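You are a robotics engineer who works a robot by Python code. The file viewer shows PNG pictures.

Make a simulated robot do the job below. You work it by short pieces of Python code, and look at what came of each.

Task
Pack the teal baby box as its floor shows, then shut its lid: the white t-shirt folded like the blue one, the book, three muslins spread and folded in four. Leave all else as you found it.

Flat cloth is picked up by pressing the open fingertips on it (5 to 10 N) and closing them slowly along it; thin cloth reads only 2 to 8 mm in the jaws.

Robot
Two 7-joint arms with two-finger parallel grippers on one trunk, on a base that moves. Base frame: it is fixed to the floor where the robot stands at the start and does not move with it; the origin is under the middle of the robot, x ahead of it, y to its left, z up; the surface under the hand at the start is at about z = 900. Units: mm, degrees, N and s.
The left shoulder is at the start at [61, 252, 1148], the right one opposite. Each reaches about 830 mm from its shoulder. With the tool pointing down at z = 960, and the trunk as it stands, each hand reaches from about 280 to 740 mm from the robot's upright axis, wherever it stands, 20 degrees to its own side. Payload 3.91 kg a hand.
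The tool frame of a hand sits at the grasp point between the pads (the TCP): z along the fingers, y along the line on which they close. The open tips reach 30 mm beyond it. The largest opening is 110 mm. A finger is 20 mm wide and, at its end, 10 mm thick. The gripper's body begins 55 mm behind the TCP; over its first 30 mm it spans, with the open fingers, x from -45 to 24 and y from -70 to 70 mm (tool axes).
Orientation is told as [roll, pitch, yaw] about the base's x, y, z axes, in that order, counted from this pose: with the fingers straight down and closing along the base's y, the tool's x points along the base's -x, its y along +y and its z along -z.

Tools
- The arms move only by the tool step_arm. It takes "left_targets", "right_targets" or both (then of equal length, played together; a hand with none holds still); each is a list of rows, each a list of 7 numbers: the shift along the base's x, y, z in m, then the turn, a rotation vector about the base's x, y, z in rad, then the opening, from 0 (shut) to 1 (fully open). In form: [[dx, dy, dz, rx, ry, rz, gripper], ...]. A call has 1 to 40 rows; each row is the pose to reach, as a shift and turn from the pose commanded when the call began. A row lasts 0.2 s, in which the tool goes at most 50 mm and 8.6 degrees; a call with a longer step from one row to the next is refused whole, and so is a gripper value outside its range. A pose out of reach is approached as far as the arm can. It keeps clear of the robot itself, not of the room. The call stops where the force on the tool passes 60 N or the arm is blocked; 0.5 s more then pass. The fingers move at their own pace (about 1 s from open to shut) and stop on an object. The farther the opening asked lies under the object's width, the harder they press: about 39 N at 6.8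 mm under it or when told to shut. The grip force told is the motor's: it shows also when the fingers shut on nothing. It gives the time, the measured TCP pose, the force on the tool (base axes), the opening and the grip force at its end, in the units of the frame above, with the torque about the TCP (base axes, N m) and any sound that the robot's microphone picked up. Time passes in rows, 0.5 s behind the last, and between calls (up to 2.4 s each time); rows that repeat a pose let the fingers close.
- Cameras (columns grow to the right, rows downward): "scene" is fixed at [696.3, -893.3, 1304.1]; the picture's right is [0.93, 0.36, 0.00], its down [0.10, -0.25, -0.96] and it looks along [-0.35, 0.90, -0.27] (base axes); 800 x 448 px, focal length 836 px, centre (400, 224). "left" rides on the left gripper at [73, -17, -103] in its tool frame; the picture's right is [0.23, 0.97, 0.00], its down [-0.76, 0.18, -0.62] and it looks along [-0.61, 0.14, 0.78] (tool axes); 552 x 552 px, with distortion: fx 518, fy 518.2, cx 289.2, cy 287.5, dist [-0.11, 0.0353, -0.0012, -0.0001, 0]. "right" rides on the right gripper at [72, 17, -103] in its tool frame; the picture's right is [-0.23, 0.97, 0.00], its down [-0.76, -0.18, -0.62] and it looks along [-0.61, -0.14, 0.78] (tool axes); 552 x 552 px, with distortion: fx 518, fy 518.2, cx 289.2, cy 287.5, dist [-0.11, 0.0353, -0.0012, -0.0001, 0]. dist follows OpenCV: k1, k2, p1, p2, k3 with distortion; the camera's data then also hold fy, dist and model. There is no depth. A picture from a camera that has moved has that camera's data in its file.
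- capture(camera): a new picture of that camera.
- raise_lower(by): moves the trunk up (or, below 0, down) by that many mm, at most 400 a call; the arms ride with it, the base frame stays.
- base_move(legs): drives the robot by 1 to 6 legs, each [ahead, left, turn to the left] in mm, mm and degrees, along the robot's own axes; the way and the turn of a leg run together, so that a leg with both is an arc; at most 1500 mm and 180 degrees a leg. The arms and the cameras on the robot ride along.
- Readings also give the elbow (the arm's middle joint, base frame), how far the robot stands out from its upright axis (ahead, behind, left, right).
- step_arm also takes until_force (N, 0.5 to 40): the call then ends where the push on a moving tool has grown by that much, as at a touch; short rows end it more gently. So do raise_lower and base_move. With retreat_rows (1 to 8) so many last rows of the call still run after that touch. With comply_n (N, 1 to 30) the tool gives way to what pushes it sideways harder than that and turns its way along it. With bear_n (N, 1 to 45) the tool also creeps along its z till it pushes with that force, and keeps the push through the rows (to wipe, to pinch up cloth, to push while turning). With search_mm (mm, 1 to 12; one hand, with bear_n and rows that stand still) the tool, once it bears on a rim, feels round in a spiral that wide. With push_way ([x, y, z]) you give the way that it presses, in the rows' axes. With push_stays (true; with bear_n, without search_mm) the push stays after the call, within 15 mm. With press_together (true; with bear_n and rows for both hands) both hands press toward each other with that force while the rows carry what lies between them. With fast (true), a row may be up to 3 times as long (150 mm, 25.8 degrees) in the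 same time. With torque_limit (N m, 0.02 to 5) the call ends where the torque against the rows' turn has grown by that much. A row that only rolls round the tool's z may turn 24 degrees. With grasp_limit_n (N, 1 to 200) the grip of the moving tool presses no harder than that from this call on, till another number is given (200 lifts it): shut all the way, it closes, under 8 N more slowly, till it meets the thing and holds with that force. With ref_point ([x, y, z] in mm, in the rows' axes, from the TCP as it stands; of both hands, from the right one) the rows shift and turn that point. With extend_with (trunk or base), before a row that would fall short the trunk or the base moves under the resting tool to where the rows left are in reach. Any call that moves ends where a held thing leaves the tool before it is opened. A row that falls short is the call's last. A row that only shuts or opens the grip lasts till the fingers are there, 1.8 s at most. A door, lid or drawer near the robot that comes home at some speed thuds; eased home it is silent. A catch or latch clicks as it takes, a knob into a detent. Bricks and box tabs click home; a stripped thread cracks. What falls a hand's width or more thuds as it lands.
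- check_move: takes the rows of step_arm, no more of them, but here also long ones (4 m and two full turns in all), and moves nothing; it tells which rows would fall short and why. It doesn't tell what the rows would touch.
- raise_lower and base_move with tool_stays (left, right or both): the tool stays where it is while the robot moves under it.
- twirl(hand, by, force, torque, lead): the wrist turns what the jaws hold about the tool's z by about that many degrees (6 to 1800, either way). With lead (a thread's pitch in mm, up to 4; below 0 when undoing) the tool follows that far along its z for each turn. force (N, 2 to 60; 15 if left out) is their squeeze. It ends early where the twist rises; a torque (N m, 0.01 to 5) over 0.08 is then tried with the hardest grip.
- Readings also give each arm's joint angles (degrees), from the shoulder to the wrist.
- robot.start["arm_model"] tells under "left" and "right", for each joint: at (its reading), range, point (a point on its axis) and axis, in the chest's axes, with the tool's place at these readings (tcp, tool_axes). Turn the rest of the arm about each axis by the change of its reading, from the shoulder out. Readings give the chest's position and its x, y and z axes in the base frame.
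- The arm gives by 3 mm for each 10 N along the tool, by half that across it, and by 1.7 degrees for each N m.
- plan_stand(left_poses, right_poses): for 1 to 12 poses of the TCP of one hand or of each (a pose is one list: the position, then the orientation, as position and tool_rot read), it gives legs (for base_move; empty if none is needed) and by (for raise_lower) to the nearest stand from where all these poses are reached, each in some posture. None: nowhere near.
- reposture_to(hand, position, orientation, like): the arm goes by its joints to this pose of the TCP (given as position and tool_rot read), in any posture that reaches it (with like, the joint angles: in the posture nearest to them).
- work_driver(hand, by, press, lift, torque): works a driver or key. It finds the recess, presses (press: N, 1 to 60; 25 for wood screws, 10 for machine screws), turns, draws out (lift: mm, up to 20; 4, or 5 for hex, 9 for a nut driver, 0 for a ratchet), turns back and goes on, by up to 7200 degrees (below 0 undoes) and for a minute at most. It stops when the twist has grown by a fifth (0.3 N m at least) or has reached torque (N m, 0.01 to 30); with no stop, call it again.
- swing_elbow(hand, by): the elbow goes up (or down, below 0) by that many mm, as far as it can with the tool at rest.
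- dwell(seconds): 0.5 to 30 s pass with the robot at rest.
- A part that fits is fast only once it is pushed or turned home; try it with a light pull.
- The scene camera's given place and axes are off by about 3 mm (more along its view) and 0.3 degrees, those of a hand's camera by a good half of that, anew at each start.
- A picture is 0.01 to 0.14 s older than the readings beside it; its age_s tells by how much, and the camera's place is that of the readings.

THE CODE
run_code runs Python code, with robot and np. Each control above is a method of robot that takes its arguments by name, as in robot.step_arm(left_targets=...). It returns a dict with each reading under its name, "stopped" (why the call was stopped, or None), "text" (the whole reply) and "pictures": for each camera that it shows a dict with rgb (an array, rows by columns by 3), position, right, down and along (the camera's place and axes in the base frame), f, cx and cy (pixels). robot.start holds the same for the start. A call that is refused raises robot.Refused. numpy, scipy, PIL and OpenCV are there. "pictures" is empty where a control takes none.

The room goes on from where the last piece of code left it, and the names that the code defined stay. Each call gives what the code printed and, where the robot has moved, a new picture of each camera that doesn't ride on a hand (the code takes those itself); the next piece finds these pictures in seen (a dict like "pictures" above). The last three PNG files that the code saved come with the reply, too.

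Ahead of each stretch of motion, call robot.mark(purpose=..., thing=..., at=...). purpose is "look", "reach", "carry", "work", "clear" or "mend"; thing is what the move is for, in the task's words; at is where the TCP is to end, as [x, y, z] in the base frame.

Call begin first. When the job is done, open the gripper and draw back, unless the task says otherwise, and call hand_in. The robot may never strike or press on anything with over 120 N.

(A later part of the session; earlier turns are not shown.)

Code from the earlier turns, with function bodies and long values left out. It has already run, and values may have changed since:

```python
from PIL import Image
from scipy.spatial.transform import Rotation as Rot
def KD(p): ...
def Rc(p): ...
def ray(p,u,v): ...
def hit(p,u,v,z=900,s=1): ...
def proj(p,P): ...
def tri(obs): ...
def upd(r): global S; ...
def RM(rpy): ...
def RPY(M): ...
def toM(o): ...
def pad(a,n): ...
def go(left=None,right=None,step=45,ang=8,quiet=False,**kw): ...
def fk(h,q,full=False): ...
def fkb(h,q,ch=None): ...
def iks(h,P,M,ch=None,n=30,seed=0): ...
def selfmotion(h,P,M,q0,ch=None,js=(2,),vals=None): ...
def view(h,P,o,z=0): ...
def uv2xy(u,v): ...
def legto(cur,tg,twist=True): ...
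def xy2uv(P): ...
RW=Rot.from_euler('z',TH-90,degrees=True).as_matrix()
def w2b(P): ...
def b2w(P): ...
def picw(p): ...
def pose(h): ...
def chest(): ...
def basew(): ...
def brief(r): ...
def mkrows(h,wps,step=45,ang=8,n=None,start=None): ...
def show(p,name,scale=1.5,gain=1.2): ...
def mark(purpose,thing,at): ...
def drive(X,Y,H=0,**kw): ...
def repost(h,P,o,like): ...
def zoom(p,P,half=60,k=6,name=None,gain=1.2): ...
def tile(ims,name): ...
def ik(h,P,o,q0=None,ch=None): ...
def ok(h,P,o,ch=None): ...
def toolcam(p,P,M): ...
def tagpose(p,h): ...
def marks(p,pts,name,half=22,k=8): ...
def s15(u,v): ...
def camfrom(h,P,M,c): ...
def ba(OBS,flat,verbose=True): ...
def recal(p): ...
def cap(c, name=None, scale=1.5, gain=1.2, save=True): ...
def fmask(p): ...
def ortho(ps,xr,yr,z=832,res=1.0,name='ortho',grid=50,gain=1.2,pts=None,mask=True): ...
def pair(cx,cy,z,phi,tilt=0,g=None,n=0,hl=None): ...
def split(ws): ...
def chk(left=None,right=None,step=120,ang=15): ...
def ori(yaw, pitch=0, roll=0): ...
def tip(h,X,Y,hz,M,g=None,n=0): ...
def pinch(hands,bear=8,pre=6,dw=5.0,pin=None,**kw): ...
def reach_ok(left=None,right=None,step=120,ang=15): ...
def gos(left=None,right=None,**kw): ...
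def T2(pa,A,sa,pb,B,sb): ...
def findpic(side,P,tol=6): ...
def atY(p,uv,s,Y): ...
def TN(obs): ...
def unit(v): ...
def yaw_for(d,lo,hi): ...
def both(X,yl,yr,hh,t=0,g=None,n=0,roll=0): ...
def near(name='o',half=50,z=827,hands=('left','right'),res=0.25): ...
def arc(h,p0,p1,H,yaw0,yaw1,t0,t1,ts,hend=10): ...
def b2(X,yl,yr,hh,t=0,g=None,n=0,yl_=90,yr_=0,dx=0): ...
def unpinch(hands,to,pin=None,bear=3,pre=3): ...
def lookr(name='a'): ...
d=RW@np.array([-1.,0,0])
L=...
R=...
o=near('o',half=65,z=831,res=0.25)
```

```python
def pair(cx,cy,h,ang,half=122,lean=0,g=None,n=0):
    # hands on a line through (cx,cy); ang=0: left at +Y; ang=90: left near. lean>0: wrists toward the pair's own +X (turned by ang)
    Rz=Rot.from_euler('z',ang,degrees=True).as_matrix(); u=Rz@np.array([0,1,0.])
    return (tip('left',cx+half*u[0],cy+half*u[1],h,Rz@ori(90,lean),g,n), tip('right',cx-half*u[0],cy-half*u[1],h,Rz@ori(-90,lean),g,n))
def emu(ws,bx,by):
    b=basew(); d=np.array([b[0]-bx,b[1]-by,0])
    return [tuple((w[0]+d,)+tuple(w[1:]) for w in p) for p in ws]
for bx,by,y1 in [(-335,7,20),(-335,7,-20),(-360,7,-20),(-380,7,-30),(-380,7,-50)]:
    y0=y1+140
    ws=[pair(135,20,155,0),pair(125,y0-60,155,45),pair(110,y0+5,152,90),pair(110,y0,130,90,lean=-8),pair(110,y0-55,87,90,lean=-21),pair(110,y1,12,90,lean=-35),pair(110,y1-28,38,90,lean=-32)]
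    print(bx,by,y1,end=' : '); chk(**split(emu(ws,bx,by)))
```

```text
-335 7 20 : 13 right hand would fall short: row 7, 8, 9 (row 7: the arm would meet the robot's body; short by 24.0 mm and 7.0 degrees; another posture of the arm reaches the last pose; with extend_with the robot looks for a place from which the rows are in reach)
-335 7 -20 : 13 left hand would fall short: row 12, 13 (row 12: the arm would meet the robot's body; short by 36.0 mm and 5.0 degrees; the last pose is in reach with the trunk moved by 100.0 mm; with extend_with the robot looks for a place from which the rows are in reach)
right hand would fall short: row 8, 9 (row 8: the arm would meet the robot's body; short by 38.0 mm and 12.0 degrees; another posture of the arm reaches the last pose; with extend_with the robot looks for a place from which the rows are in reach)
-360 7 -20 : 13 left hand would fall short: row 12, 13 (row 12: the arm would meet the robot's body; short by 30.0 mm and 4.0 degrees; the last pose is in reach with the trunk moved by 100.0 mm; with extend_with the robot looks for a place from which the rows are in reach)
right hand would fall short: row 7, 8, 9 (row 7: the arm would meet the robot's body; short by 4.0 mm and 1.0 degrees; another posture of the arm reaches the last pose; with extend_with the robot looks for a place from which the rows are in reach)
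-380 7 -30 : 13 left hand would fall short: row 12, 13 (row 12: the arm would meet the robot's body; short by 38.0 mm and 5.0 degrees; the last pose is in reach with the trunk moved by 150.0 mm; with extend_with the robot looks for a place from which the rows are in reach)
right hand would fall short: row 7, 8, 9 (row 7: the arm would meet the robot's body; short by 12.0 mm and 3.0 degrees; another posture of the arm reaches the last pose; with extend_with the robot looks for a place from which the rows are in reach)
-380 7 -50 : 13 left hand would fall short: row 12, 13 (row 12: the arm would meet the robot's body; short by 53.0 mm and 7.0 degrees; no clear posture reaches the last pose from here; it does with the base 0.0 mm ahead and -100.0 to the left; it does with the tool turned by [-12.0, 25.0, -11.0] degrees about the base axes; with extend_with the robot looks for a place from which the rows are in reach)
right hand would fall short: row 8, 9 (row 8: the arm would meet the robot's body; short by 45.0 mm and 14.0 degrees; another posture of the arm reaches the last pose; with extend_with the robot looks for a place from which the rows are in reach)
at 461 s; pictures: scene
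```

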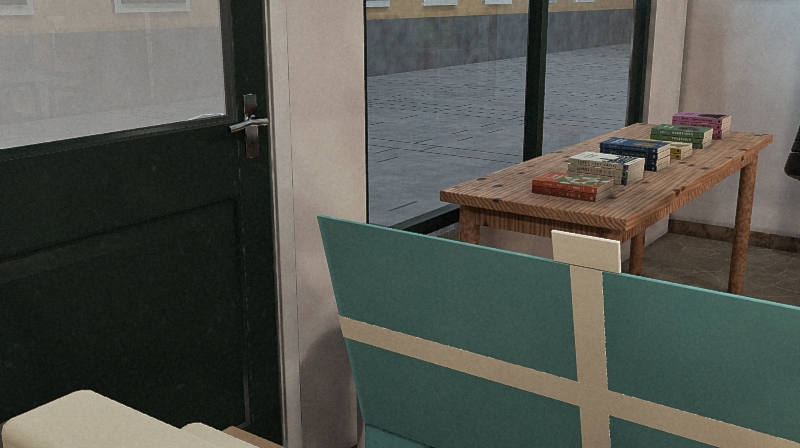

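```python
for bx,by,y1,l0 in [(-335,7,20,-20),(-335,7,20,-28),(-335,7,25,-33),(-360,7,20,-28)]:
    y0=y1+138
    ws=[pair(135,20,155,0),pair(125,y0-70,155,45,lean=l0/2),pair(110,y0+3,150,90,lean=l0),pair(110,y0,130,90,lean=l0),pair(110,y0-55,87,90,lean=-32),pair(110,y1,12,90,lean=-35),pair(110,y1-25,35,90,lean=-30)]
    print(bx,by,y1,l0,end=' : '); chk(**split(emu(ws,bx,by)))
def cl(X,Yc,z,t,half=55,toe=4,g=None,n=0):
    # cameras outward, jaws closing in the X-z plane; z is height of the tips above the table
    return (tip('left',X,Yc+half,z,ori(270,t)@Rot.from_euler('y',toe,degrees=True).as_matrix(),g,n),tip('right',X,Yc-half,z,ori(90,t)@Rot.from_euler('y',toe,degrees=True).as_matrix(),g,n))
p=cl(0,0,0,-70); print(p[0][0],p[0][1].round(2),p[1][0],p[1][1].round(2))
```

```text
-335 7 20 -20 : 13 every row is in reach
-335 7 20 -28 : 13 every row is in reach
-335 7 25 -33 : 13 every row is in reach
-360 7 20 -28 : 13 every row is in reach
[-28.1221073   52.90730579 828.23560998] [[-0.07  0.34  0.94]
 [ 1.   -0.    0.07]
 [ 0.02  0.94 -0.34]] [-28.1221073  -52.90730579 834.23560998] [[-0.07 -0.34  0.94]
 [-1.    0.   -0.07]
 [ 0.02 -0.94 -0.34]]
at 461 s; pictures: scene
```

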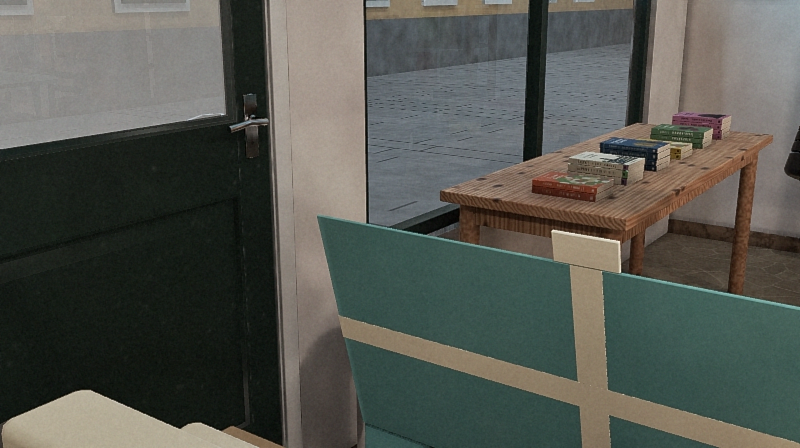

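```python
def cl(X,Yc,z,t,half=55,toe=5,g=None,n=0,inward=False):
    Ry=lambda a: Rot.from_euler('y',a,degrees=True).as_matrix()
    if inward: return (tip('left',X,Yc+half,z,ori(90,t)@Ry(toe),g,n),tip('right',X,Yc-half,z,ori(-90,t)@Ry(toe),g,n))
    return (tip('left',X,Yc+half,z,ori(270,t)@Ry(-toe),g,n),tip('right',X,Yc-half,z,ori(90,t)@Ry(-toe),g,n))
for bx in (-520,-600,-660):
  for yr_ in (0,-180):
    ws=[(tip('left',bx+480,200,120,ori(180,-30)),tip('right',bx+480,-30,120,ori(yr_,-30))),cl(-30,85,40,-65,half=80),cl(-4,85,0,-70)]
    print(bx,yr_,end=' : '); chk(**split(emu(ws,bx,85)))
  ws=[cl(-30,85,40,-65,half=80,toe=22,inward=True),cl(-4,85,0,-70,toe=22,inward=True)]
  print(bx,'inward',end=' : '); chk(**split(emu(ws,bx,85)))
```

```text
-520 0 : 15 left hand would fall short: row 14, 15 (row 14: joint 4, 5, 7 at its end (1 is at the shoulder); short by 15.0 mm and 13.0 degrees; another posture of the arm reaches the last pose; with extend_with the robot looks for a place from which the rows are in reach)
right hand would fall short: row 14, 15 (row 14: joint 4, 5 at its end (1 is at the shoulder); short by 3.0 mm and 37.0 degrees; another posture of the arm reaches the last pose; with extend_with the robot looks for a place from which the rows are in reach)
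-520 -180 : 15 left hand would fall short: row 14, 15 (row 14: joint 4, 5, 7 at its end (1 is at the shoulder); short by 14.0 mm and 13.0 degrees; another posture of the arm reaches the last pose; with extend_with the robot looks for a place from which the rows are in reach)
right hand would fall short: row 14, 15 (row 14: joint 4, 5, 7 at its end (1 is at the shoulder); short by 13.0 mm and 11.0 degrees; another posture of the arm reaches the last pose; with extend_with the robot looks for a place from which the rows are in reach)
-520 inward : 6 left hand would fall short: row 5, 6 (row 5: joint 4 at its end (1 is at the shoulder); short by 8.0 mm and 8.0 degrees; another posture of the arm reaches the last pose; with extend_with the robot looks for a place from which the rows are in reach)
right hand would fall short: row 5, 6 (row 5: joint 4, 5 at its end (1 is at the shoulder); short by 7.0 mm and 7.0 degrees; another posture of the arm reaches the last pose; with extend_with the robot looks for a place from which the rows are in reach)
-600 0 : 15 left hand would fall short: row 14, 15 (row 14: joint 5, 7 at its end (1 is at the shoulder); short by 11.0 mm and 8.0 degrees; another posture of the arm reaches the last pose; with extend_with the robot looks for a place from which the rows are in reach)
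right hand would fall short: row 14, 15 (row 14: joint 5, 7 at its end (1 is at the shoulder); short by 3.0 mm and 17.0 degrees; another posture of the arm reaches the last pose; with extend_with the robot looks for a place from which the rows are in reach)
-600 -180 : 15 left hand would fall short: row 14, 15 (row 14: joint 5, 7 at its end (1 is at the shoulder); short by 11.0 mm and 8.0 degrees; another posture of the arm reaches the last pose; with extend_with the robot looks for a place from which the rows are in reach)
right hand would fall short: row 14, 15 (row 14: joint 5, 7 at its end (1 is at the shoulder); short by 10.0 mm and 7.0 degrees; another posture of the arm reaches the last pose; with extend_with the robot looks for a place from which the rows are in reach)
-600 inward : 6 left hand would fall short: row 5, 6 (row 5: joint 5 at its end (1 is at the shoulder); short by 5.0 mm and 3.0 degrees; another posture of the arm reaches the last pose; with extend_with the robot looks for a place from which the rows are in reach)
right hand would fall short: row 5, 6 (row 5: joint 5 at its end (1 is at the shoulder); short by 5.0 mm and 3.0 degrees; another posture of the arm reaches the last pose; with extend_with the robot looks for a place from which the rows are in reach)
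-660 0 : 15 left hand would fall short: row 14, 15 (row 14: joint 5, 7 at its end (1 is at the shoulder); short by 8.0 mm and 5.0 degrees; another posture of the arm reaches the last pose; with extend_with the robot looks for a place from which the rows are in reach)
right hand would fall short: row 14, 15 (row 14: joint 5, 7 at its end (1 is at the shoulder); short by 2.0 mm and 9.0 degrees; another posture of the arm reaches the last pose; with extend_with the robot looks for a place from which the rows are in reach)
-660 -180 : 15 left hand would fall short: row 14, 15 (row 14: joint 5, 7 at its end (1 is at the shoulder); short by 9.0 mm and 5.0 degrees; another posture of the arm reaches the last pose; with extend_with the robot looks for a place from which the rows are in reach)
right hand would fall short: row 14, 15 (row 14: joint 5, 7 at its end (1 is at the shoulder); short by 7.0 mm and 4.0 degrees; another posture of the arm reaches the last pose; with extend_with the robot looks for a place from which the rows are in reach)
-660 inward : 6 left hand would fall short: row 6 (row 6: joint 5 at its end (1 is at the shoulder); short by 55.0 mm and 6.0 degrees; another posture of the arm reaches the last pose; with extend_with the robot looks for a place from which the rows are in reach)
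right hand would fall short: row 5, 6 (row 5: joint 5 at its end (1 is at the shoulder); short by 4.0 mm and 2.0 degrees; another posture of the arm reaches the last pose; with extend_with the robot looks for a place from which the rows are in reach)
at 461 s; pictures: scene
```

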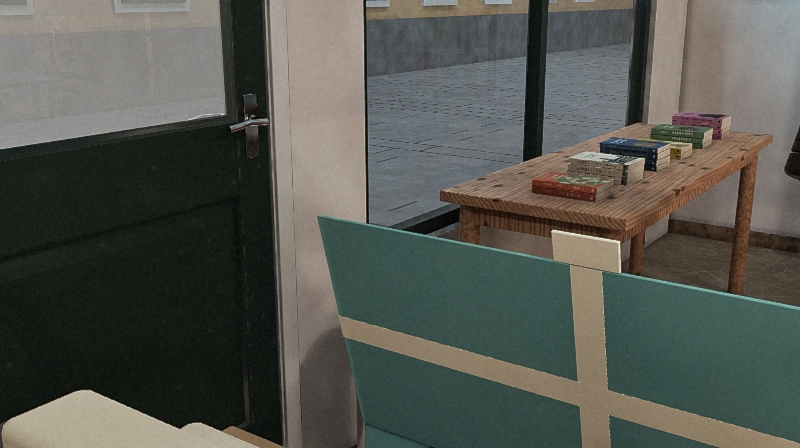

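```python
def short(**k):
    a={}
    L=mkrows('left',k['left'],120,15); R=mkrows('right',k['right'],120,15); n=max(len(L),len(R))
    t=robot.check_move(left_targets=pad(L,n),right_targets=pad(R,n))['text']
    import re
    return 'OK' if 'every row is in reach' in t else ' | '.join(re.sub(r'; (another|with extend|the last|no clear).*','',l).replace(' hand would fall short','').replace(' (1 is at the shoulder)','') for l in t.split('\n'))
for t in (-50,-57,-63):
 for bx in (-480,-540,-600):
    ws=[(tip('left',bx+480,200,120,ori(180,-30)),tip('right',bx+480,-30,120,ori(0,-30))),cl(-30,85,40,t+3,half=80),cl(-4,85,0,t)]
    print(t,bx,'out',short(**split(emu(ws,bx,85))))
    ws=[cl(-30,85,40,t+3,half=80,toe=22,inward=True),cl(-4,85,0,t,toe=22,inward=True)]
    print(t,bx,'in ',short(**split(emu(ws,bx,85))))
am=robot.start['arm_model']['left']; print([(j['range']) for j in am['joints']] if 'joints' in am else am)
```

```text
-50 -480 out left: row 15 (row 15: joint 5, 7 at its end; short by 5.0 mm and 1.0 degrees | right: row 14 (row 14: joint 4 at its end; short by 3.0 mm and 51.0 degrees
-50 -480 in  left: row 4, 5 (row 4: joint 4 at its end; short by 13.0 mm and 8.0 degrees | right: row 4, 5 (row 4: joint 4 at its end; short by 11.0 mm and 7.0 degrees
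-50 -540 out OK
-50 -540 in  OK
-50 -600 out OK
-50 -600 in  OK
-57 -480 out left: row 13, 14, 15 (row 13: joint 4, 7 at its end; short by 15.0 mm and 14.0 degrees | right: row 14, 15 (row 14: joint 4 at its end; short by 4.0 mm and 68.0 degrees
-57 -480 in  left: row 4, 5 (row 4: joint 4 at its end; short by 21.0 mm and 14.0 degrees | right: row 4, 5 (row 4: joint 4 at its end; short by 17.0 mm and 13.0 degrees
-57 -540 out left: row 15 (row 15: joint 5, 7 at its end; short by 33.0 mm and 3.0 degrees | right: row 15 (row 15: joint 5, 7 at its end; short by 25.0 mm and 2.0 degrees
-57 -540 in  left: row 5 (row 5: joint 5 at its end; short by 12.0 mm and 1.0 degrees | right: row 5 (row 5: joint 5 at its end; short by 7.0 mm and 1.0 degrees
-57 -600 out left: row 15 (row 15: joint 5, 7 at its end; short by 6.0 mm and 1.0 degrees
-57 -600 in  OK
-63 -480 out left: row 12, 13, 14, 15 (row 12: joint 4 at its end; short by 15.0 mm and 14.0 degrees | right: row 13, 14, 15 (row 13: joint 4 at its end; short by 8.0 mm and 6.0 degrees
-63 -480 in  left: row 4, 5, 6 (row 4: joint 4 at its end; short by 10.0 mm and 7.0 degrees | right: row 4, 5, 6 (row 4: joint 4 at its end; short by 7.0 mm and 6.0 degrees
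-63 -540 out left: row 14, 15 (row 14: joint 5, 7 at its end; short by 6.0 mm and 5.0 degrees | right: row 14, 15 (row 14: joint 5, 7 at its end; short by 2.0 mm and 6.0 degrees
-63 -540 in  left: row 6 (row 6: joint 5 at its end; short by 53.0 mm and 5.0 degrees | right: row 6 (row 6: joint 5 at its end; short by 56.0 mm and 4.0 degrees
-63 -600 out left: row 15 (row 15: joint 5, 7 at its end; short by 56.0 mm and 4.0 degrees | right: row 15 (row 15: joint 5, 7 at its end; short by 47.0 mm and 4.0 degrees
-63 -600 in  left: row 6 (row 6: joint 5 at its end; short by 42.0 mm and 3.0 degrees | right: row 6 (row 6: joint 5 at its end; short by 35.0 mm and 3.0 degrees
{'at': [146.38, 5.05, -70.44, 98.66, -54.91, 104.88, -76.69], 'range': [[-66.0, 170.0], [-23.0, 147.0], [-147.0, 147.0], [2.0, 144.0], [-164.0, 164.0], [-115.0, 115.0], [-172.0, 172.0]], 'point': [[20.0, 182.0, 0.0], [20.0, 252.0, 0.0], [75.1, 260.8, 82.8], [196.6, 253.2, 283.7], [181.1, 159.0, 321.9], [115.6, -37.6, 348.4], [139.3, -37.2, 298.7]], 'axis': [[0.0, -1.0, 0.0], [-0.8328, 0.0, 0.5536], [-0.5515, -0.0881, -0.8295], [0.801, -0.3335, -0.4971], [0.3132, 0.9412, -0.1266], [0.8779, -0.2361, 0.4166], [-0.4305, -0.0081, 0.9026]], 'slides': [False, False, False, False, False, False, False], 'tcp': [197.4, -36.1, 176.9], 'tool_axes': [[-0.9026, 0.006, -0.4305], [0.0019, 0.9999, 0.0099], [0.4305, 0.0081, -0.9026]]}
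at 461 s; pictures: scene
```

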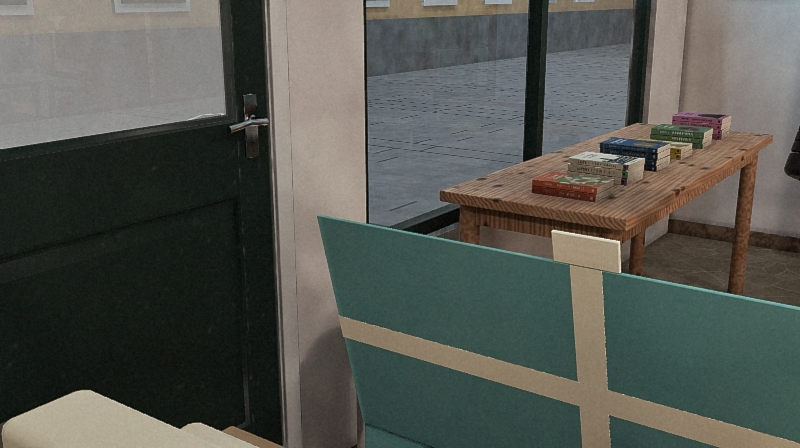

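```python
mark('mend','pink muslin',[137,20,850])
r=gos([tip('left',138,127,25,ori(87,0,-2),0.32),tip('left',138,127,7,ori(87,0,-2),0.32)],[tip('right',136,-90,25,ori(-88,0,2),0.32),tip('right',136,-90,7,ori(-88,0,2),0.32)],quiet=True)
r=pinch(['left','right'],bear=5,pre=6,dw=4,grasp_limit_n=28)
o=near('o',half=50,z=829,res=0.2)
```

```text
t 465.2 stopped: None
  left [138.  127.5 848.4] [-0.4  1.7 87.3] F [0.5 0.2 4.8] w 1.9 gf 23.9 J [129, 34, -95, 112, -86, 84, -15]
  right [135.5 -89.9 854.9] [  0.7   1.8 -87.9] F [ 0.1 -0.7  5.2] w 1.9 gf 23.9 J [140, 29, -106, 110, -79, 75, -14]
  > left_mean force: [-0.12, -0.46, 3.94]
  > right_mean force: [-0.66, -0.36, 3.98]
  > left joints allow a turn about the tool's z of: [150.0, -190.0]
  > right joints allow a turn about the tool's z of: [200.0, -160.0]
at 465 s; pictures: scene, o.png
```

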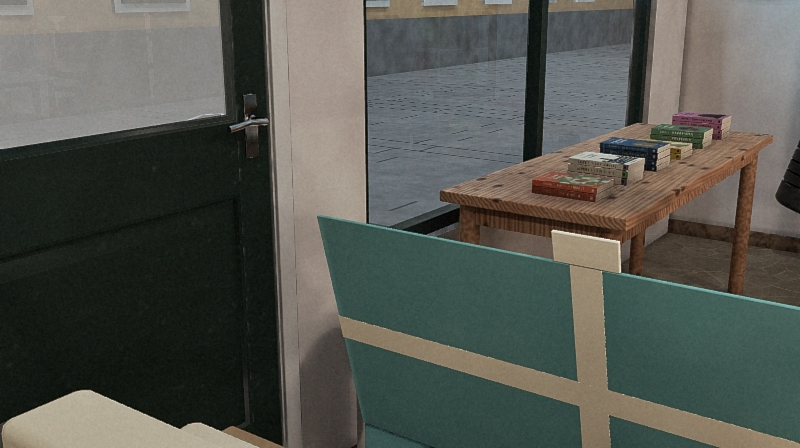

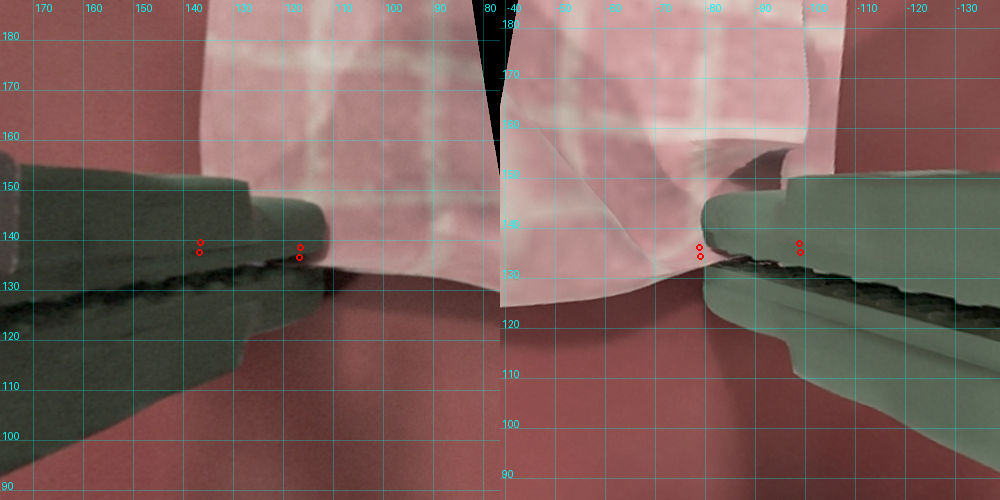

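```python
mark('mend','pink muslin',[110,160,1000])
r=gos([tip('left',140,129,50,ori(88,0),0),tip('left',142,134,155,ori(90,0),0)],[tip('right',140,-91,50,ori(-89,0),0),tip('right',142,-96,155,ori(-90,0),0)],step=25,quiet=True)
r=go([tip('left',142,147,155,ori(90,0),0)],[tip('right',142,-109,155,ori(-90,0),0)],step=3,until_force=0.9)
half=(pose('left')[0][1]-pose('right')[0][1])/2-1; print(half)
y1=20;y0=158;l0=-22; cx=half-12
ws=[pair(130,y0-70,158,45,half,lean=l0/2,g=0),pair(cx,y0+5,152,90,half,lean=l0,g=0)]
r=gos(**split(ws),step=30,ang=7)
pl=cap('left',save=False); pr=cap('right',save=False)
tile([Image.fromarray(pl['rgb']).resize((750,750)),Image.fromarray(pr['rgb']).resize((750,750))],'a')
ortho([pl],(-80,120),(60,300),z=825,res=0.3,name='o',grid=10,mask=False)
```

```text
t 468.7 stopped: stopped in row 4 (right hand): the force on the tool changed by as much as was asked; the commanded pose now lies on the row's line, as far along as the tool got
  left [ 142.4  140.3 1002.5] [ 0.1  0.1 90.1] F [ 0.3 -0.7  0.1] w 1.9 gf 23.7 J [144, 33, -86, 103, -70, 100, -17]
  right [ 142.4 -102.7 1007.7] [ -0.1   0.3 -90. ] F [0.2 0.3 0.3] w 1.9 gf 23.8 J [153, 29, -97, 101, -63, 92, -19]
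  > left joints allow a turn about the tool's z of: [150.0, -200.0]
  > right joints allow a turn about the tool's z of: [200.0, -160.0]
  > stopped in row 4 (right hand): the force on the tool changed by as much as was asked; the commanded pose now lies on the row's line, as far along as the tool got
120.47823363192322
t 472.6 stopped: None
  left [-12.5 151.8 996.9] [-2.210e+01  1.000e-01 -1.799e+02] F [ 0.1 -0.1  0.1] w 1.9 gf 23.9 J [161, 27, -95, 128, -53, 101, 96]
  right [ 228.4  152.1 1003.5] [22.3 -0.1  0.1] F [-0.4 -0.6  0.7] w 1.9 gf 24.8 J [138, -7, -82, 53, -72, 82, -116]
  > left joints allow a turn about the tool's z of: [270.0, -80.0]
  > right joints allow a turn about the tool's z of: [300.0, -50.0]
at 474 s; pictures: scene, a.png, o.png
```

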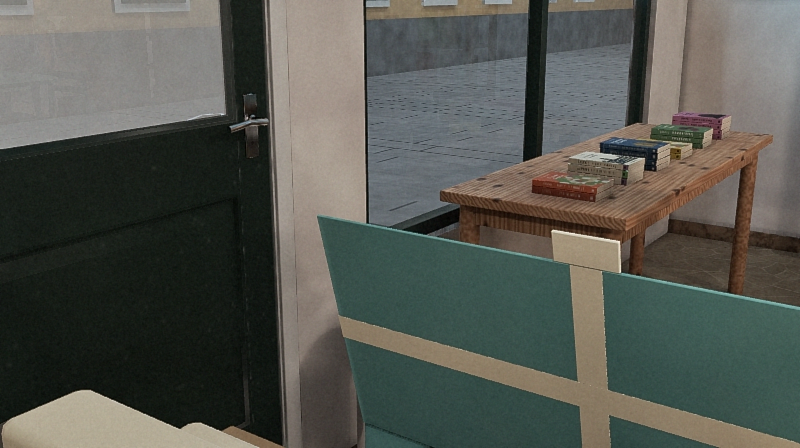

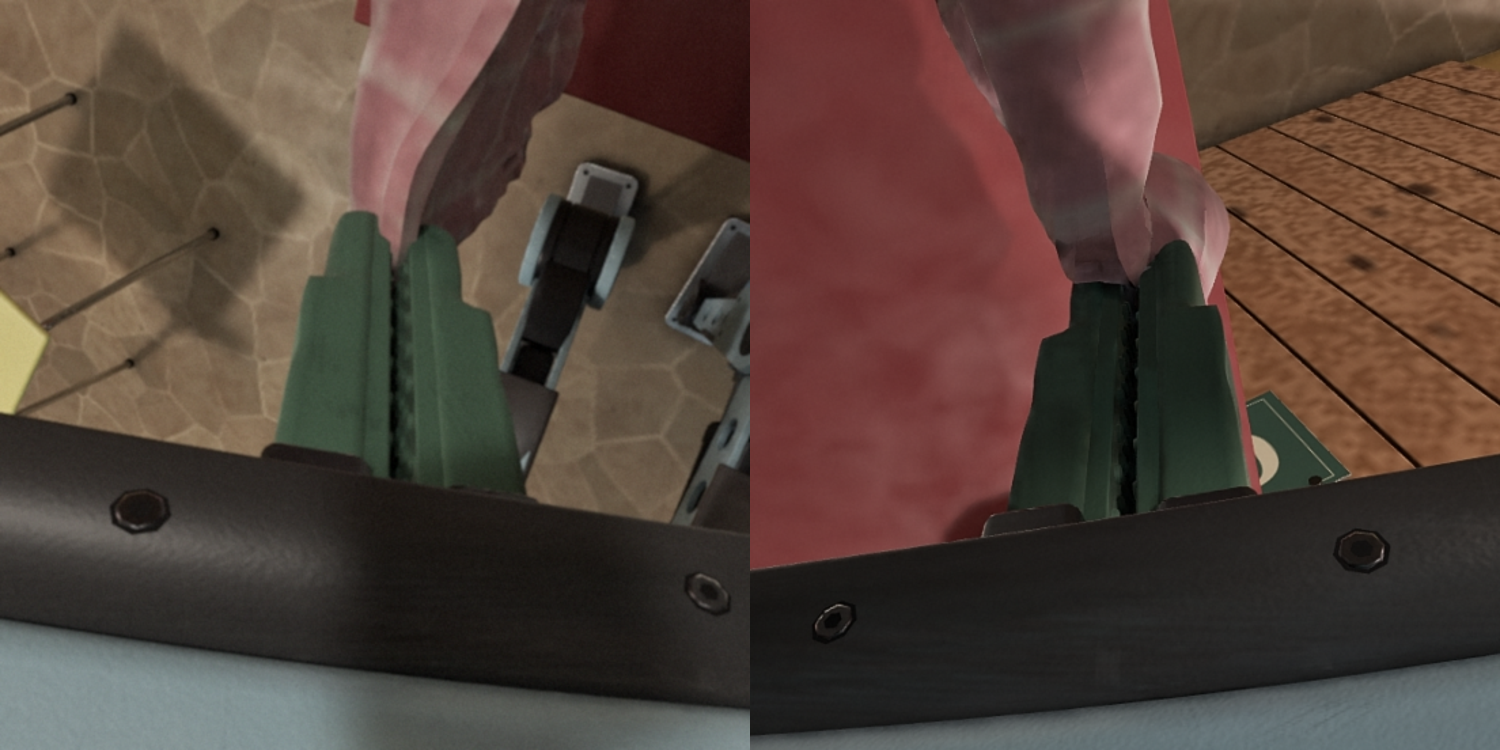

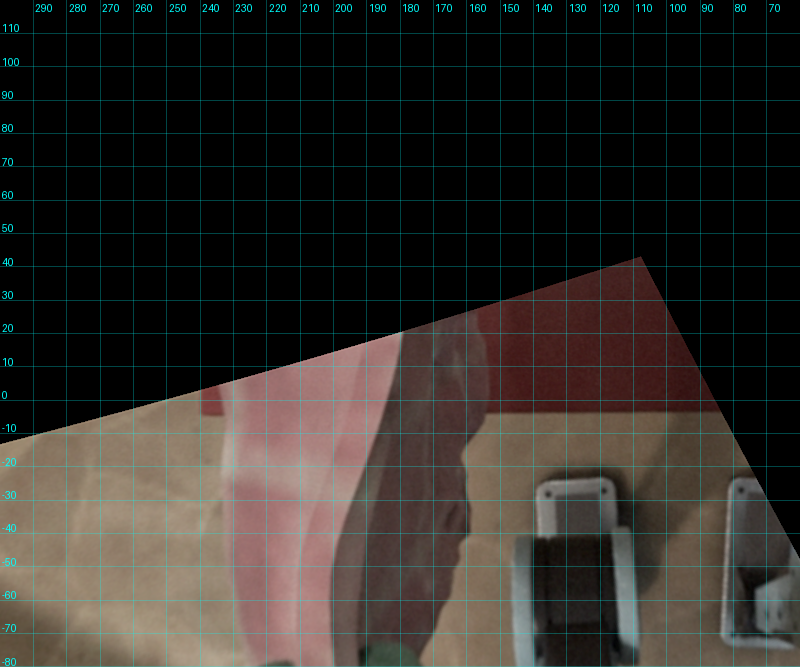

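```python
cx=half-15
mark('work','pink muslin',[cx,20,865])
ws=[pair(cx,Y,h,90,half,lean=l,g=0) for Y,h,l in [(160,130,-24),(135,110,-27),(105,87,-31),(75,61,-34),(45,33,-35),(20,12,-35)]]
rel=[pair(cx,20,13,90,half,lean=-35,g=0.13,n=2),pair(cx,9,19,90,half,lean=-35,g=0.16,n=2),pair(cx,-3,36,90,half,lean=-30,g=0.22,n=1)]
print(reach_ok(**split(ws+rel),step=22))
r=gos(**split(ws),step=22)
o=near('o',half=80,z=829,res=0.3)
```

```text
True
t 477.3 stopped: None
  left [-14.7   2.4 854.6] [-3.480e+01 -1.000e-01  1.799e+02] F [0.6 0.2 0.3] w 1.9 gf 23.5 J [140, -9, -104, 105, -66, 102, 110]
  right [226.    2.5 860.6] [34.7  0.  -0.2] F [-0.1 -0.5  0.5] w 2.2 gf 24.3 J [119, 26, -84, 89, -77, 62, -120]
  > left joints allow a turn about the tool's z of: [280.0, 0.0]
  > right joints allow a turn about the tool's z of: [340.0, -50.0]
at 477 s; pictures: scene, o.png
```

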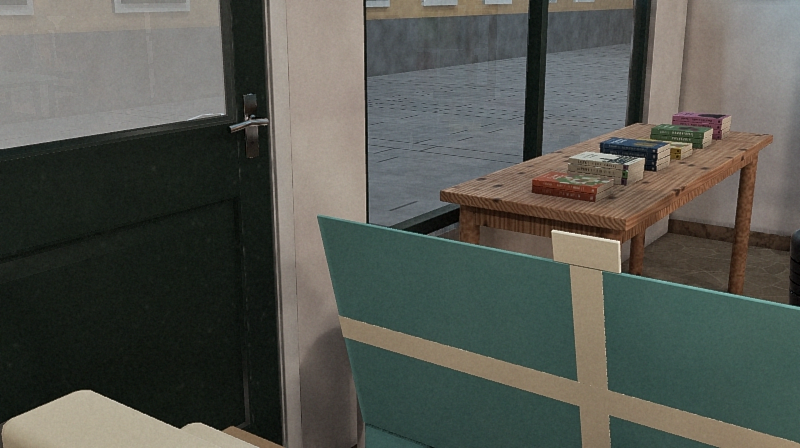

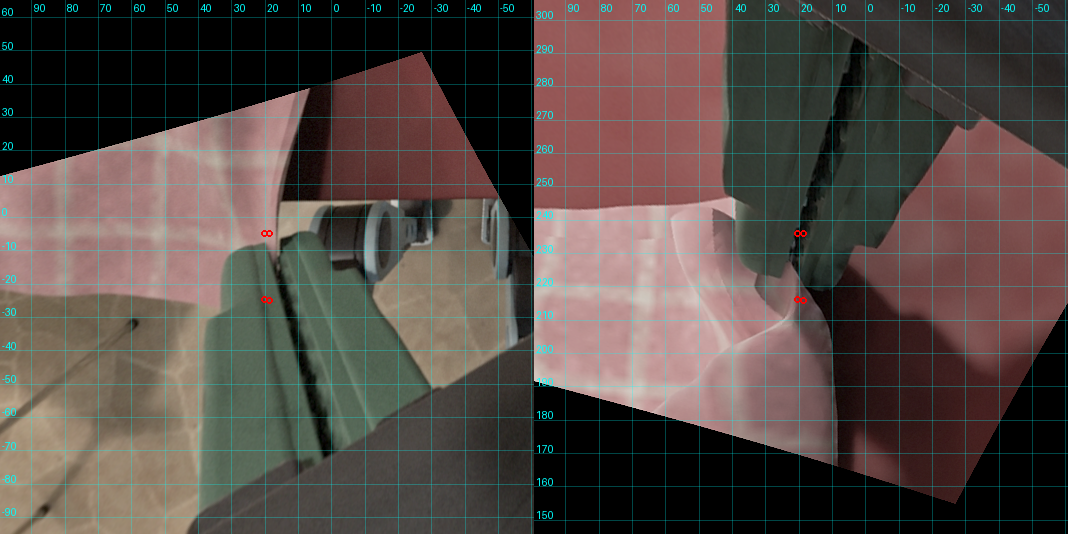

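```python
mark('clear','pink muslin',[cx,0,890])
r=gos(**split(rel),quiet=True)
mark('reach','pink muslin',[60,85,1040])
L=[tip('left',-12,50,110,ori(180,0,10),0.3),tip('left',10,150,190,ori(180,0,0),0.3)]
R=[tip('right',215,10,110,ori(0,0,10),0.3),tip('right',100,10,200,ori(0,0),0.3)]
r=gos(L,R)
pl=cap('left',save=False); pr=cap('right',save=False)
tile([ortho([pl],(-60,280),(-50,220),z=826,res=0.5,name=None,grid=25),ortho([pr],(-60,280),(-50,220),z=826,res=0.5,name=None,grid=25)],'o')
tile([Image.fromarray(pl['rgb']).resize((800,800)),Image.fromarray(pr['rgb']).rotate(180).resize((800,800))],'a')
```

```text
t 481.2 stopped: None
  left [  10.1  149.4 1037.2] [ 1.000e-01 -2.000e-01  1.799e+02] F [ 0.4 -0.1  0.2] w 32.6 gf 0.0 J [148, 39, -75, 125, -56, 101, 92]
  right [  99.9    8.7 1053.6] [ 0.1  0.3 -0.2] F [ 0.5 -0.3  1. ] w 32.9 gf 0.1 J [150, 12, -83, 93, -63, 100, -95]
  > left joints allow a turn about the tool's z of: [270.0, -90.0]
  > right joints allow a turn about the tool's z of: [280.0, -80.0]
at 481 s; pictures: scene, o.png, a.png
```

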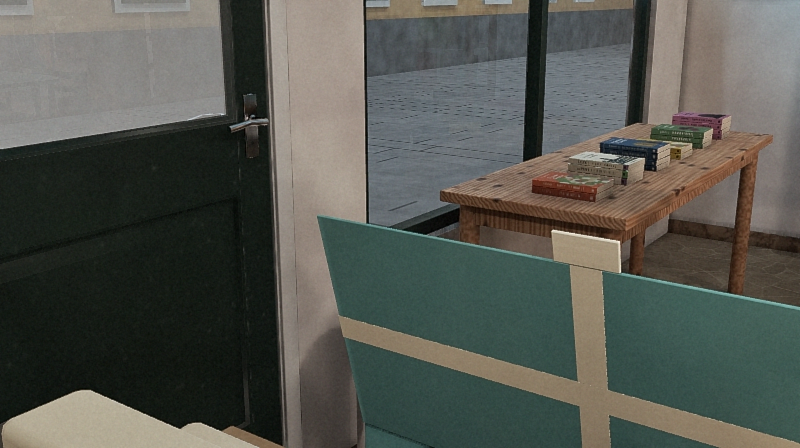

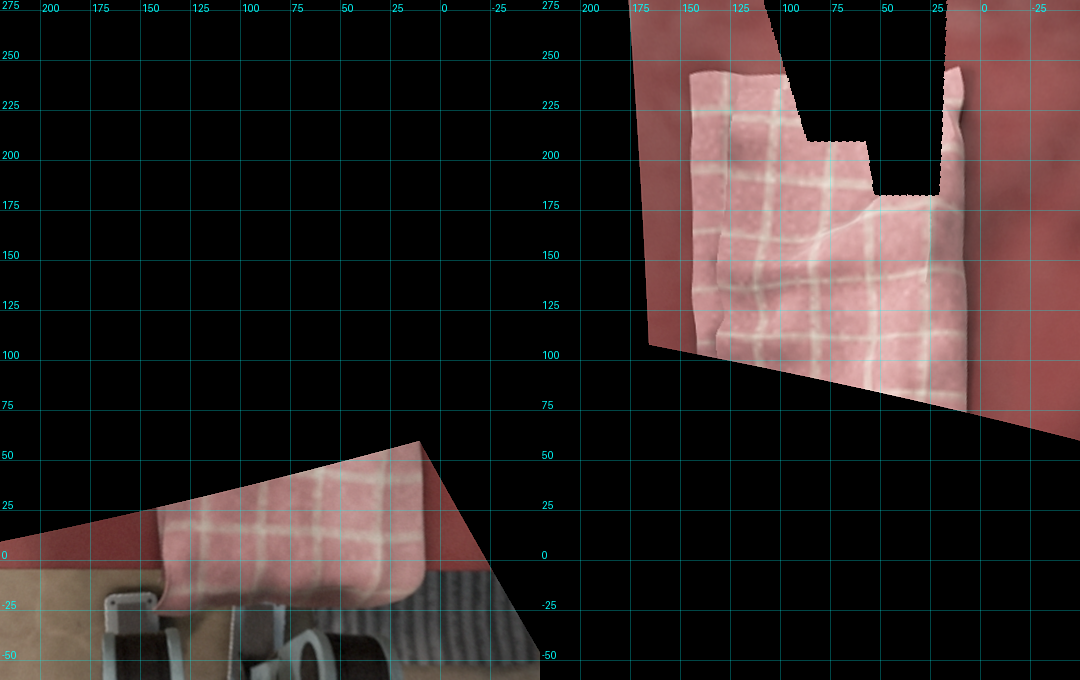

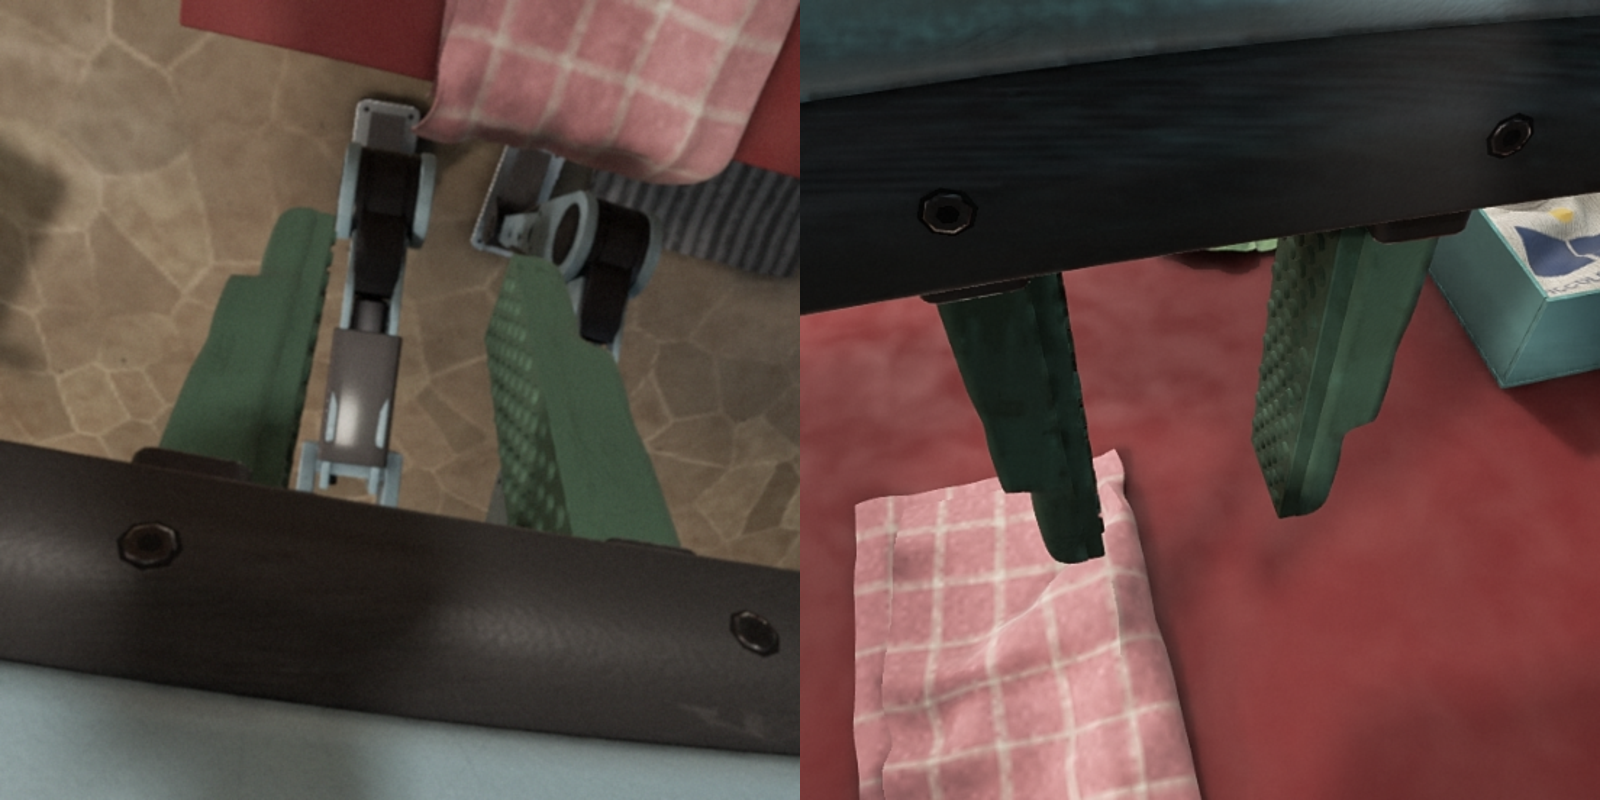

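```python
mark('reach','pink muslin',[-85,76,850])
drive(-600,76)
ws=[(tip('left',-150,175,120,ori(215,-35),0.3),tip('right',-130,-15,120,ori(35,-35),0.3)),cl(-75,76,25,-50,half=66,g=0.3),cl(-50,76,0,-53,half=56,g=0.3)]
print(short(**split(ws+[cl(-4,76,-5,-53,half=55)])))
r=gos(**split(ws))
pl=cap('left',save=False); pr=cap('right',save=False)
tile([Image.fromarray(pl['rgb']).rotate(90).resize((800,800)),Image.fromarray(pr['rgb']).rotate(-90).resize((800,800))],'a')
```

```text
base [-6.068e+02  7.310e+01  2.000e-01] [480.0, 320.0, 510.0, 350.0] None
OK
t 487.3 stopped: None
  left [-74.  134.8 835.8] [ 53.2  -3.  -94. ] F [ 0.1  0.4 -0.2] w 32.6 gf 0.0 J [97, 27, -77, 123, -163, 93, 171]
  right [-73.6  16.9 841.7] [-53.1  -3.1  94.1] F [ 0.1 -0.9 -0.3] w 32.9 gf 0.0 J [139, 22, -118, 124, -146, 76, -152]
  > left joints allow a turn about the tool's z of: [360.0, 0.0]
  > right joints allow a turn about the tool's z of: [360.0, -50.0]
at 487 s; pictures: scene, a.png
```

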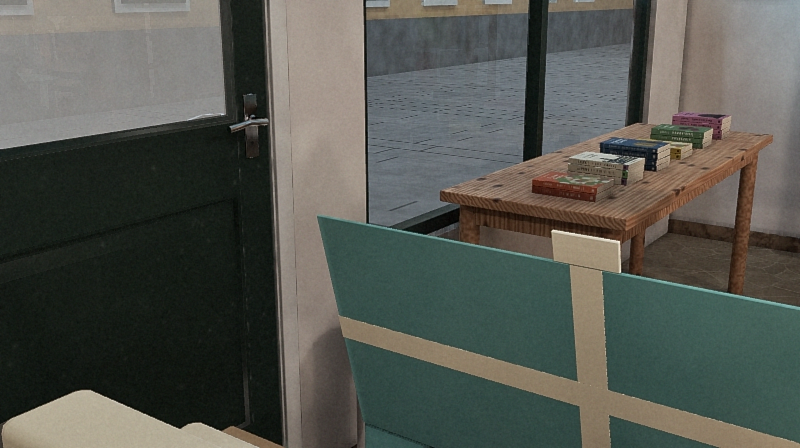

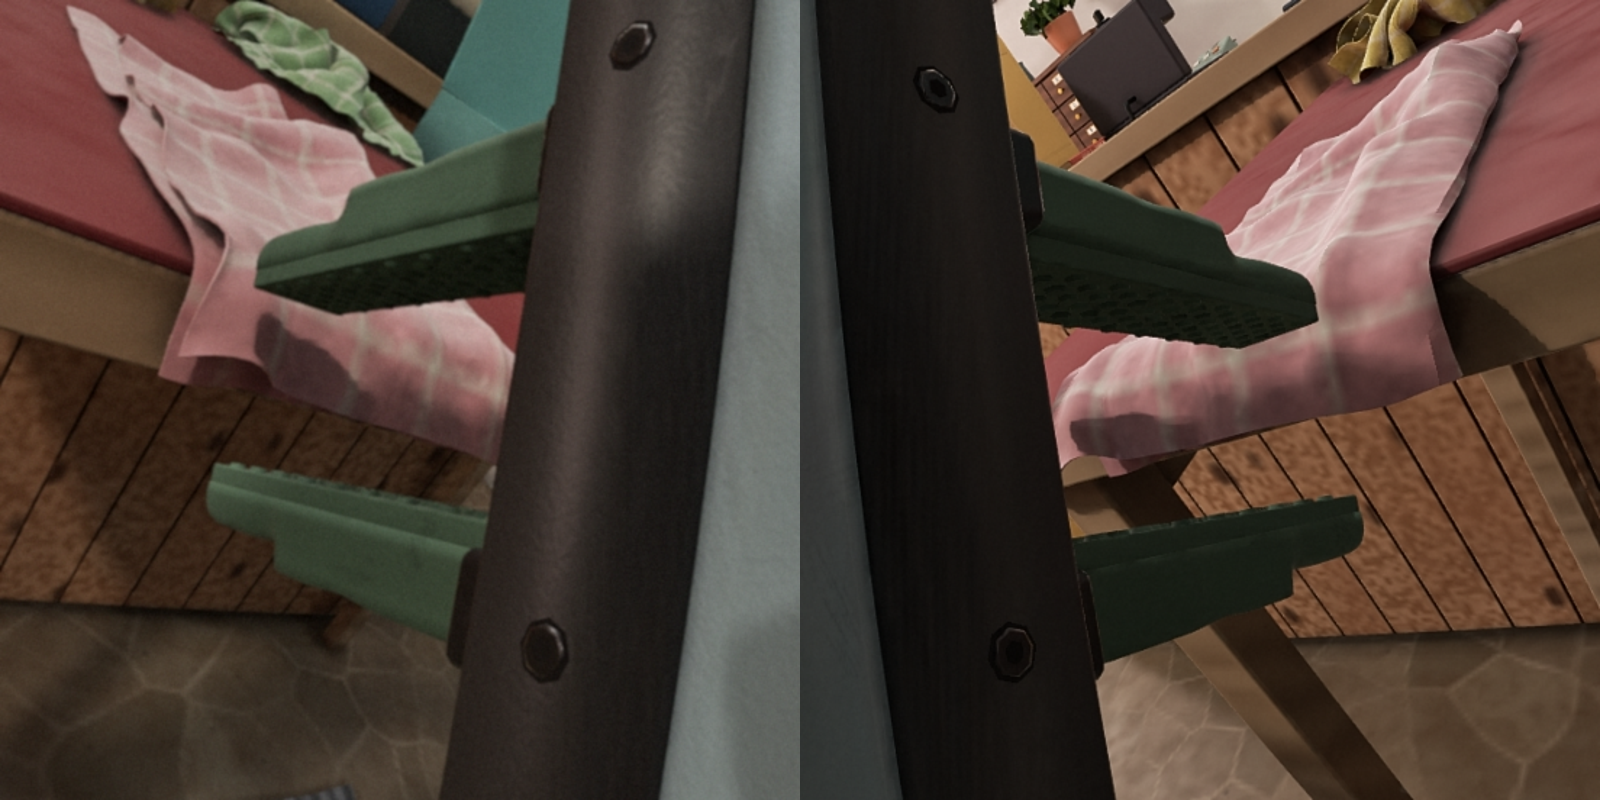

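```python
def rawL(x,y,s=800): return (551-y*552/s, x*552/s)
def rawR(x,y,s=800): return (y*552/s, 551-x*552/s)
def rayd(p,u,v):
    a=hit(p,u,v,p['position'][2]-100,1); d=np.array(a)-p['position']; 
    if d@p['along']<0: d=-d
    return d/np.linalg.norm(d)
def hitp(p,uv,ax,val):
    d=rayd(p,*uv); t=(val-p['position'][ax])/d[ax]; return (p['position']+t*d).round(1)
print(pl['position'],pr['position'])
print('low corner',hitp(pl,rawL(160,377),1,143),'top corner',hitp(pl,rawL(181,355),1,140))
print('tube corner',hitp(pr,rawR(658,380),1,8))
for z in (819,822,825):
    print(z,'L mat edge',hitp(pl,rawL(2,192),2,z),hitp(pl,rawL(185,262),2,z),' R',hitp(pr,rawR(798,203),2,z),hitp(pr,rawR(640,262),2,z))
print('slab bottom L',hitp(pl,rawL(2,325),0,-4),hitp(pl,rawL(158,368),0,-4),'R',hitp(pr,rawR(798,333),0,-4))
for nm,p,ro in (('l',pl,90),('r',pr,-90)):
    I=Image.fromarray(np.clip(255*(p['rgb']/255.)**(1/1.5),0,255).astype(np.uint8)).rotate(ro).resize((1600,1600),Image.BICUBIC)
    (I.crop((100,350,1100,1100)) if nm=='l' else I.crop((480,350,1480,1100))).save(nm+'.png')
```

```text
[-155.62865233  213.43602303  883.50144874] [-161.35261042  -65.27329562  886.31652355]
low corner [-32.2 143.  804.6] top corner [-29.8 140.  809.6]
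tube corner [ -5.8   8.  797.7]
819 L mat edge [ -2.4 178.  819. ] [ -4.3 136.8 819. ]  R [ 17.2 -31.5 819. ] [ 18.1   7.9 819. ]
822 L mat edge [ -9.5 179.7 822. ] [-11.3 140.4 822. ]  R [  9.2 -33.  822. ] [ 10.1   4.6 822. ]
825 L mat edge [-16.7 181.3 825. ] [-18.4 144.  825. ]  R [  1.3 -34.5 825. ] [  2.1   1.4 825. ]
slab bottom L [ -4.  167.3 789.9] [ -4.  128.7 789.1] R [ -4.  -25.3 798.7]
at 487 s; pictures: l.png, r.png
```

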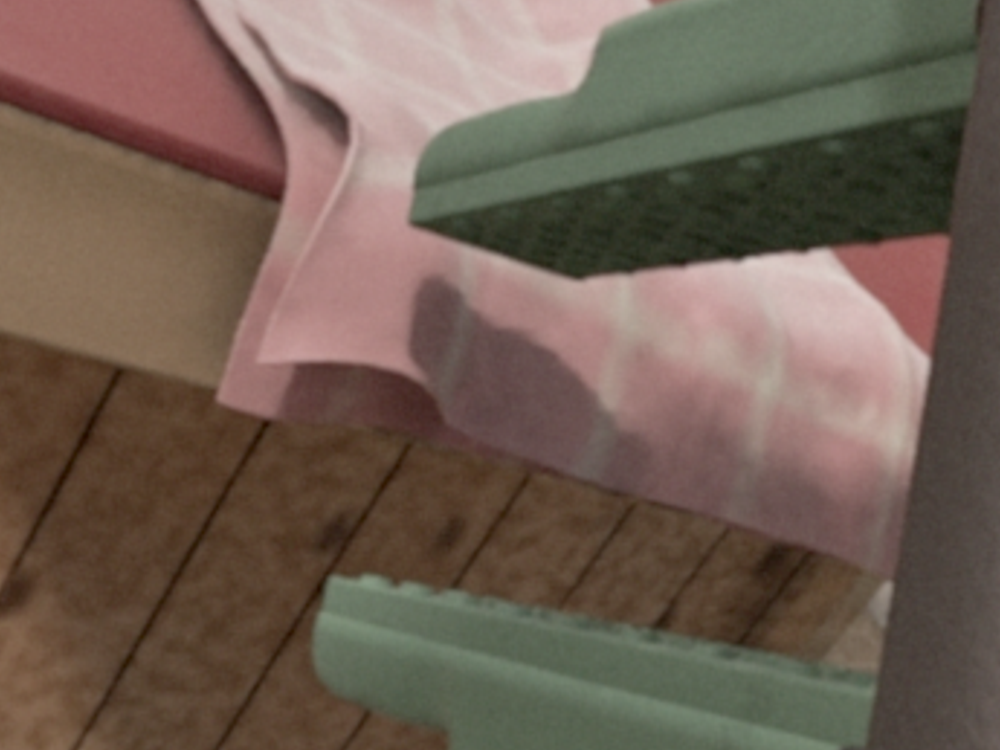

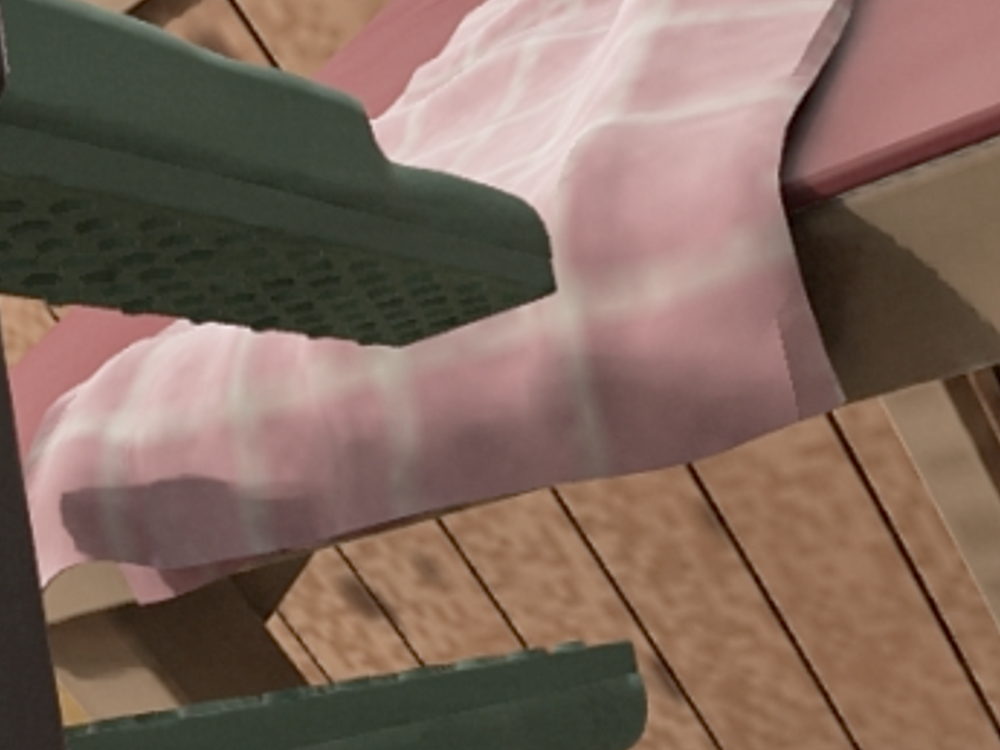

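```python
def tri(ul,ur,off=np.array([0,0,8.5])):
    o1,d1=pl['position'],rayd(pl,*ul); o2,d2=pr['position']-off,rayd(pr,*ur)
    A=np.array([d1,-d2]).T; t=np.linalg.lstsq(A,o2-o1,rcond=None)[0]; a=o1+t[0]*d1;b=o2+t[1]*d2
    return ((a+b)/2).round(1), round(np.linalg.norm(a-b),1)
cL=lambda x,y: rawL((x+100)/2,(y+350)/2); cR=lambda x,y: rawR((x+480)/2,(y+350)/2)
print('top corner',tri(cL(260,361),cR(42,585)))
print('low corner',tri(cL(218,402),cR(140,603)))
print('tube corner',tri(cL(878,572),cR(843,402)))
print('line4 end',tri(cL(752,528),cR(602,477)))
print('line3 end',tri(cL(592,478),cR(408,517)))
print('line2 end',tri(cL(455,425),cR(255,556)))
print('line4 x line1',tri(cL(772,385),cR(570,315)))
```

```text
top corner (array([-23.3, 136.5, 806.2]), np.float64(1.0))
low corner (array([-12.6, 132.2, 792.3]), np.float64(0.1))
tube corner (array([-13.1,   3.8, 792.3]), np.float64(3.1))
line4 end (array([-12.5,  37.7, 792.7]), np.float64(0.3))
line3 end (array([-10.3,  71.7, 793.4]), np.float64(0.0))
line2 end (array([-12.9, 100.1, 796.6]), np.float64(2.1))
line4 x line1 (array([  2.3,  38.1, 810.5]), np.float64(1.8))
at 487 s; pictures: none, as the robot has not moved
```

```python
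def edge(x,z,w,yl,yr,t=-53,n=0,toe=5,dz=2.5):
    # (x,z): inner tip edge of the lower finger, z over the table top; w: opening in mm
    a=np.radians(-t); X=x+w/2*np.cos(a); Z=z+1+w/2*np.sin(a)
    Ry=Rot.from_euler('y',-toe,degrees=True).as_matrix()
    return (tip('left',X,yl,Z,ori(270,t)@Ry,w/110,n),tip('right',X,yr,Z+dz,ori(90,t)@Ry,w/110,n))
YL,YR=122,19
mark('reach','pink muslin',[0,70,830])
ws=[edge(-48,-38,68,YL+2,YR-2,n=3),edge(-20,-45,68,YL,YR,n=2),edge(2,-44,68,YL,YR,n=3)]
r=gos(**split(ws),step=12)
def side(name='a'):
    global pl,pr
    pl=cap('left',save=False); pr=cap('right',save=False)
    f=lambda p,ro: Image.fromarray(np.clip(255*(p['rgb']/255.)**(1/1.5),0,255).astype(np.uint8)).rotate(ro).resize((1100,1100),Image.BICUBIC)
    tile([f(pl,90).crop((0,0,800,1100)),f(pr,-90).crop((300,0,1100,1100))],name)
side()
```

```text
t 489.5 stopped: None
  left [ -1.6 124.7 820.6] [ 53.2  -2.9 -94. ] F [-0.3  0.2  0.1] w 68.1 gf 0.0 J [99, 23, -76, 107, -162, 82, 166]
  right [ -1.1  16.8 828.5] [-53.1  -3.1  93.7] F [ 0.2 -1.2  0.2] w 67.3 gf 0.0 J [136, 20, -119, 109, -146, 65, -159]
  > left joints allow a turn about the tool's z of: [360.0, -10.0]
  > right joints allow a turn about the tool's z of: [360.0, -40.0]
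at 490 s; pictures: scene, a.png
```

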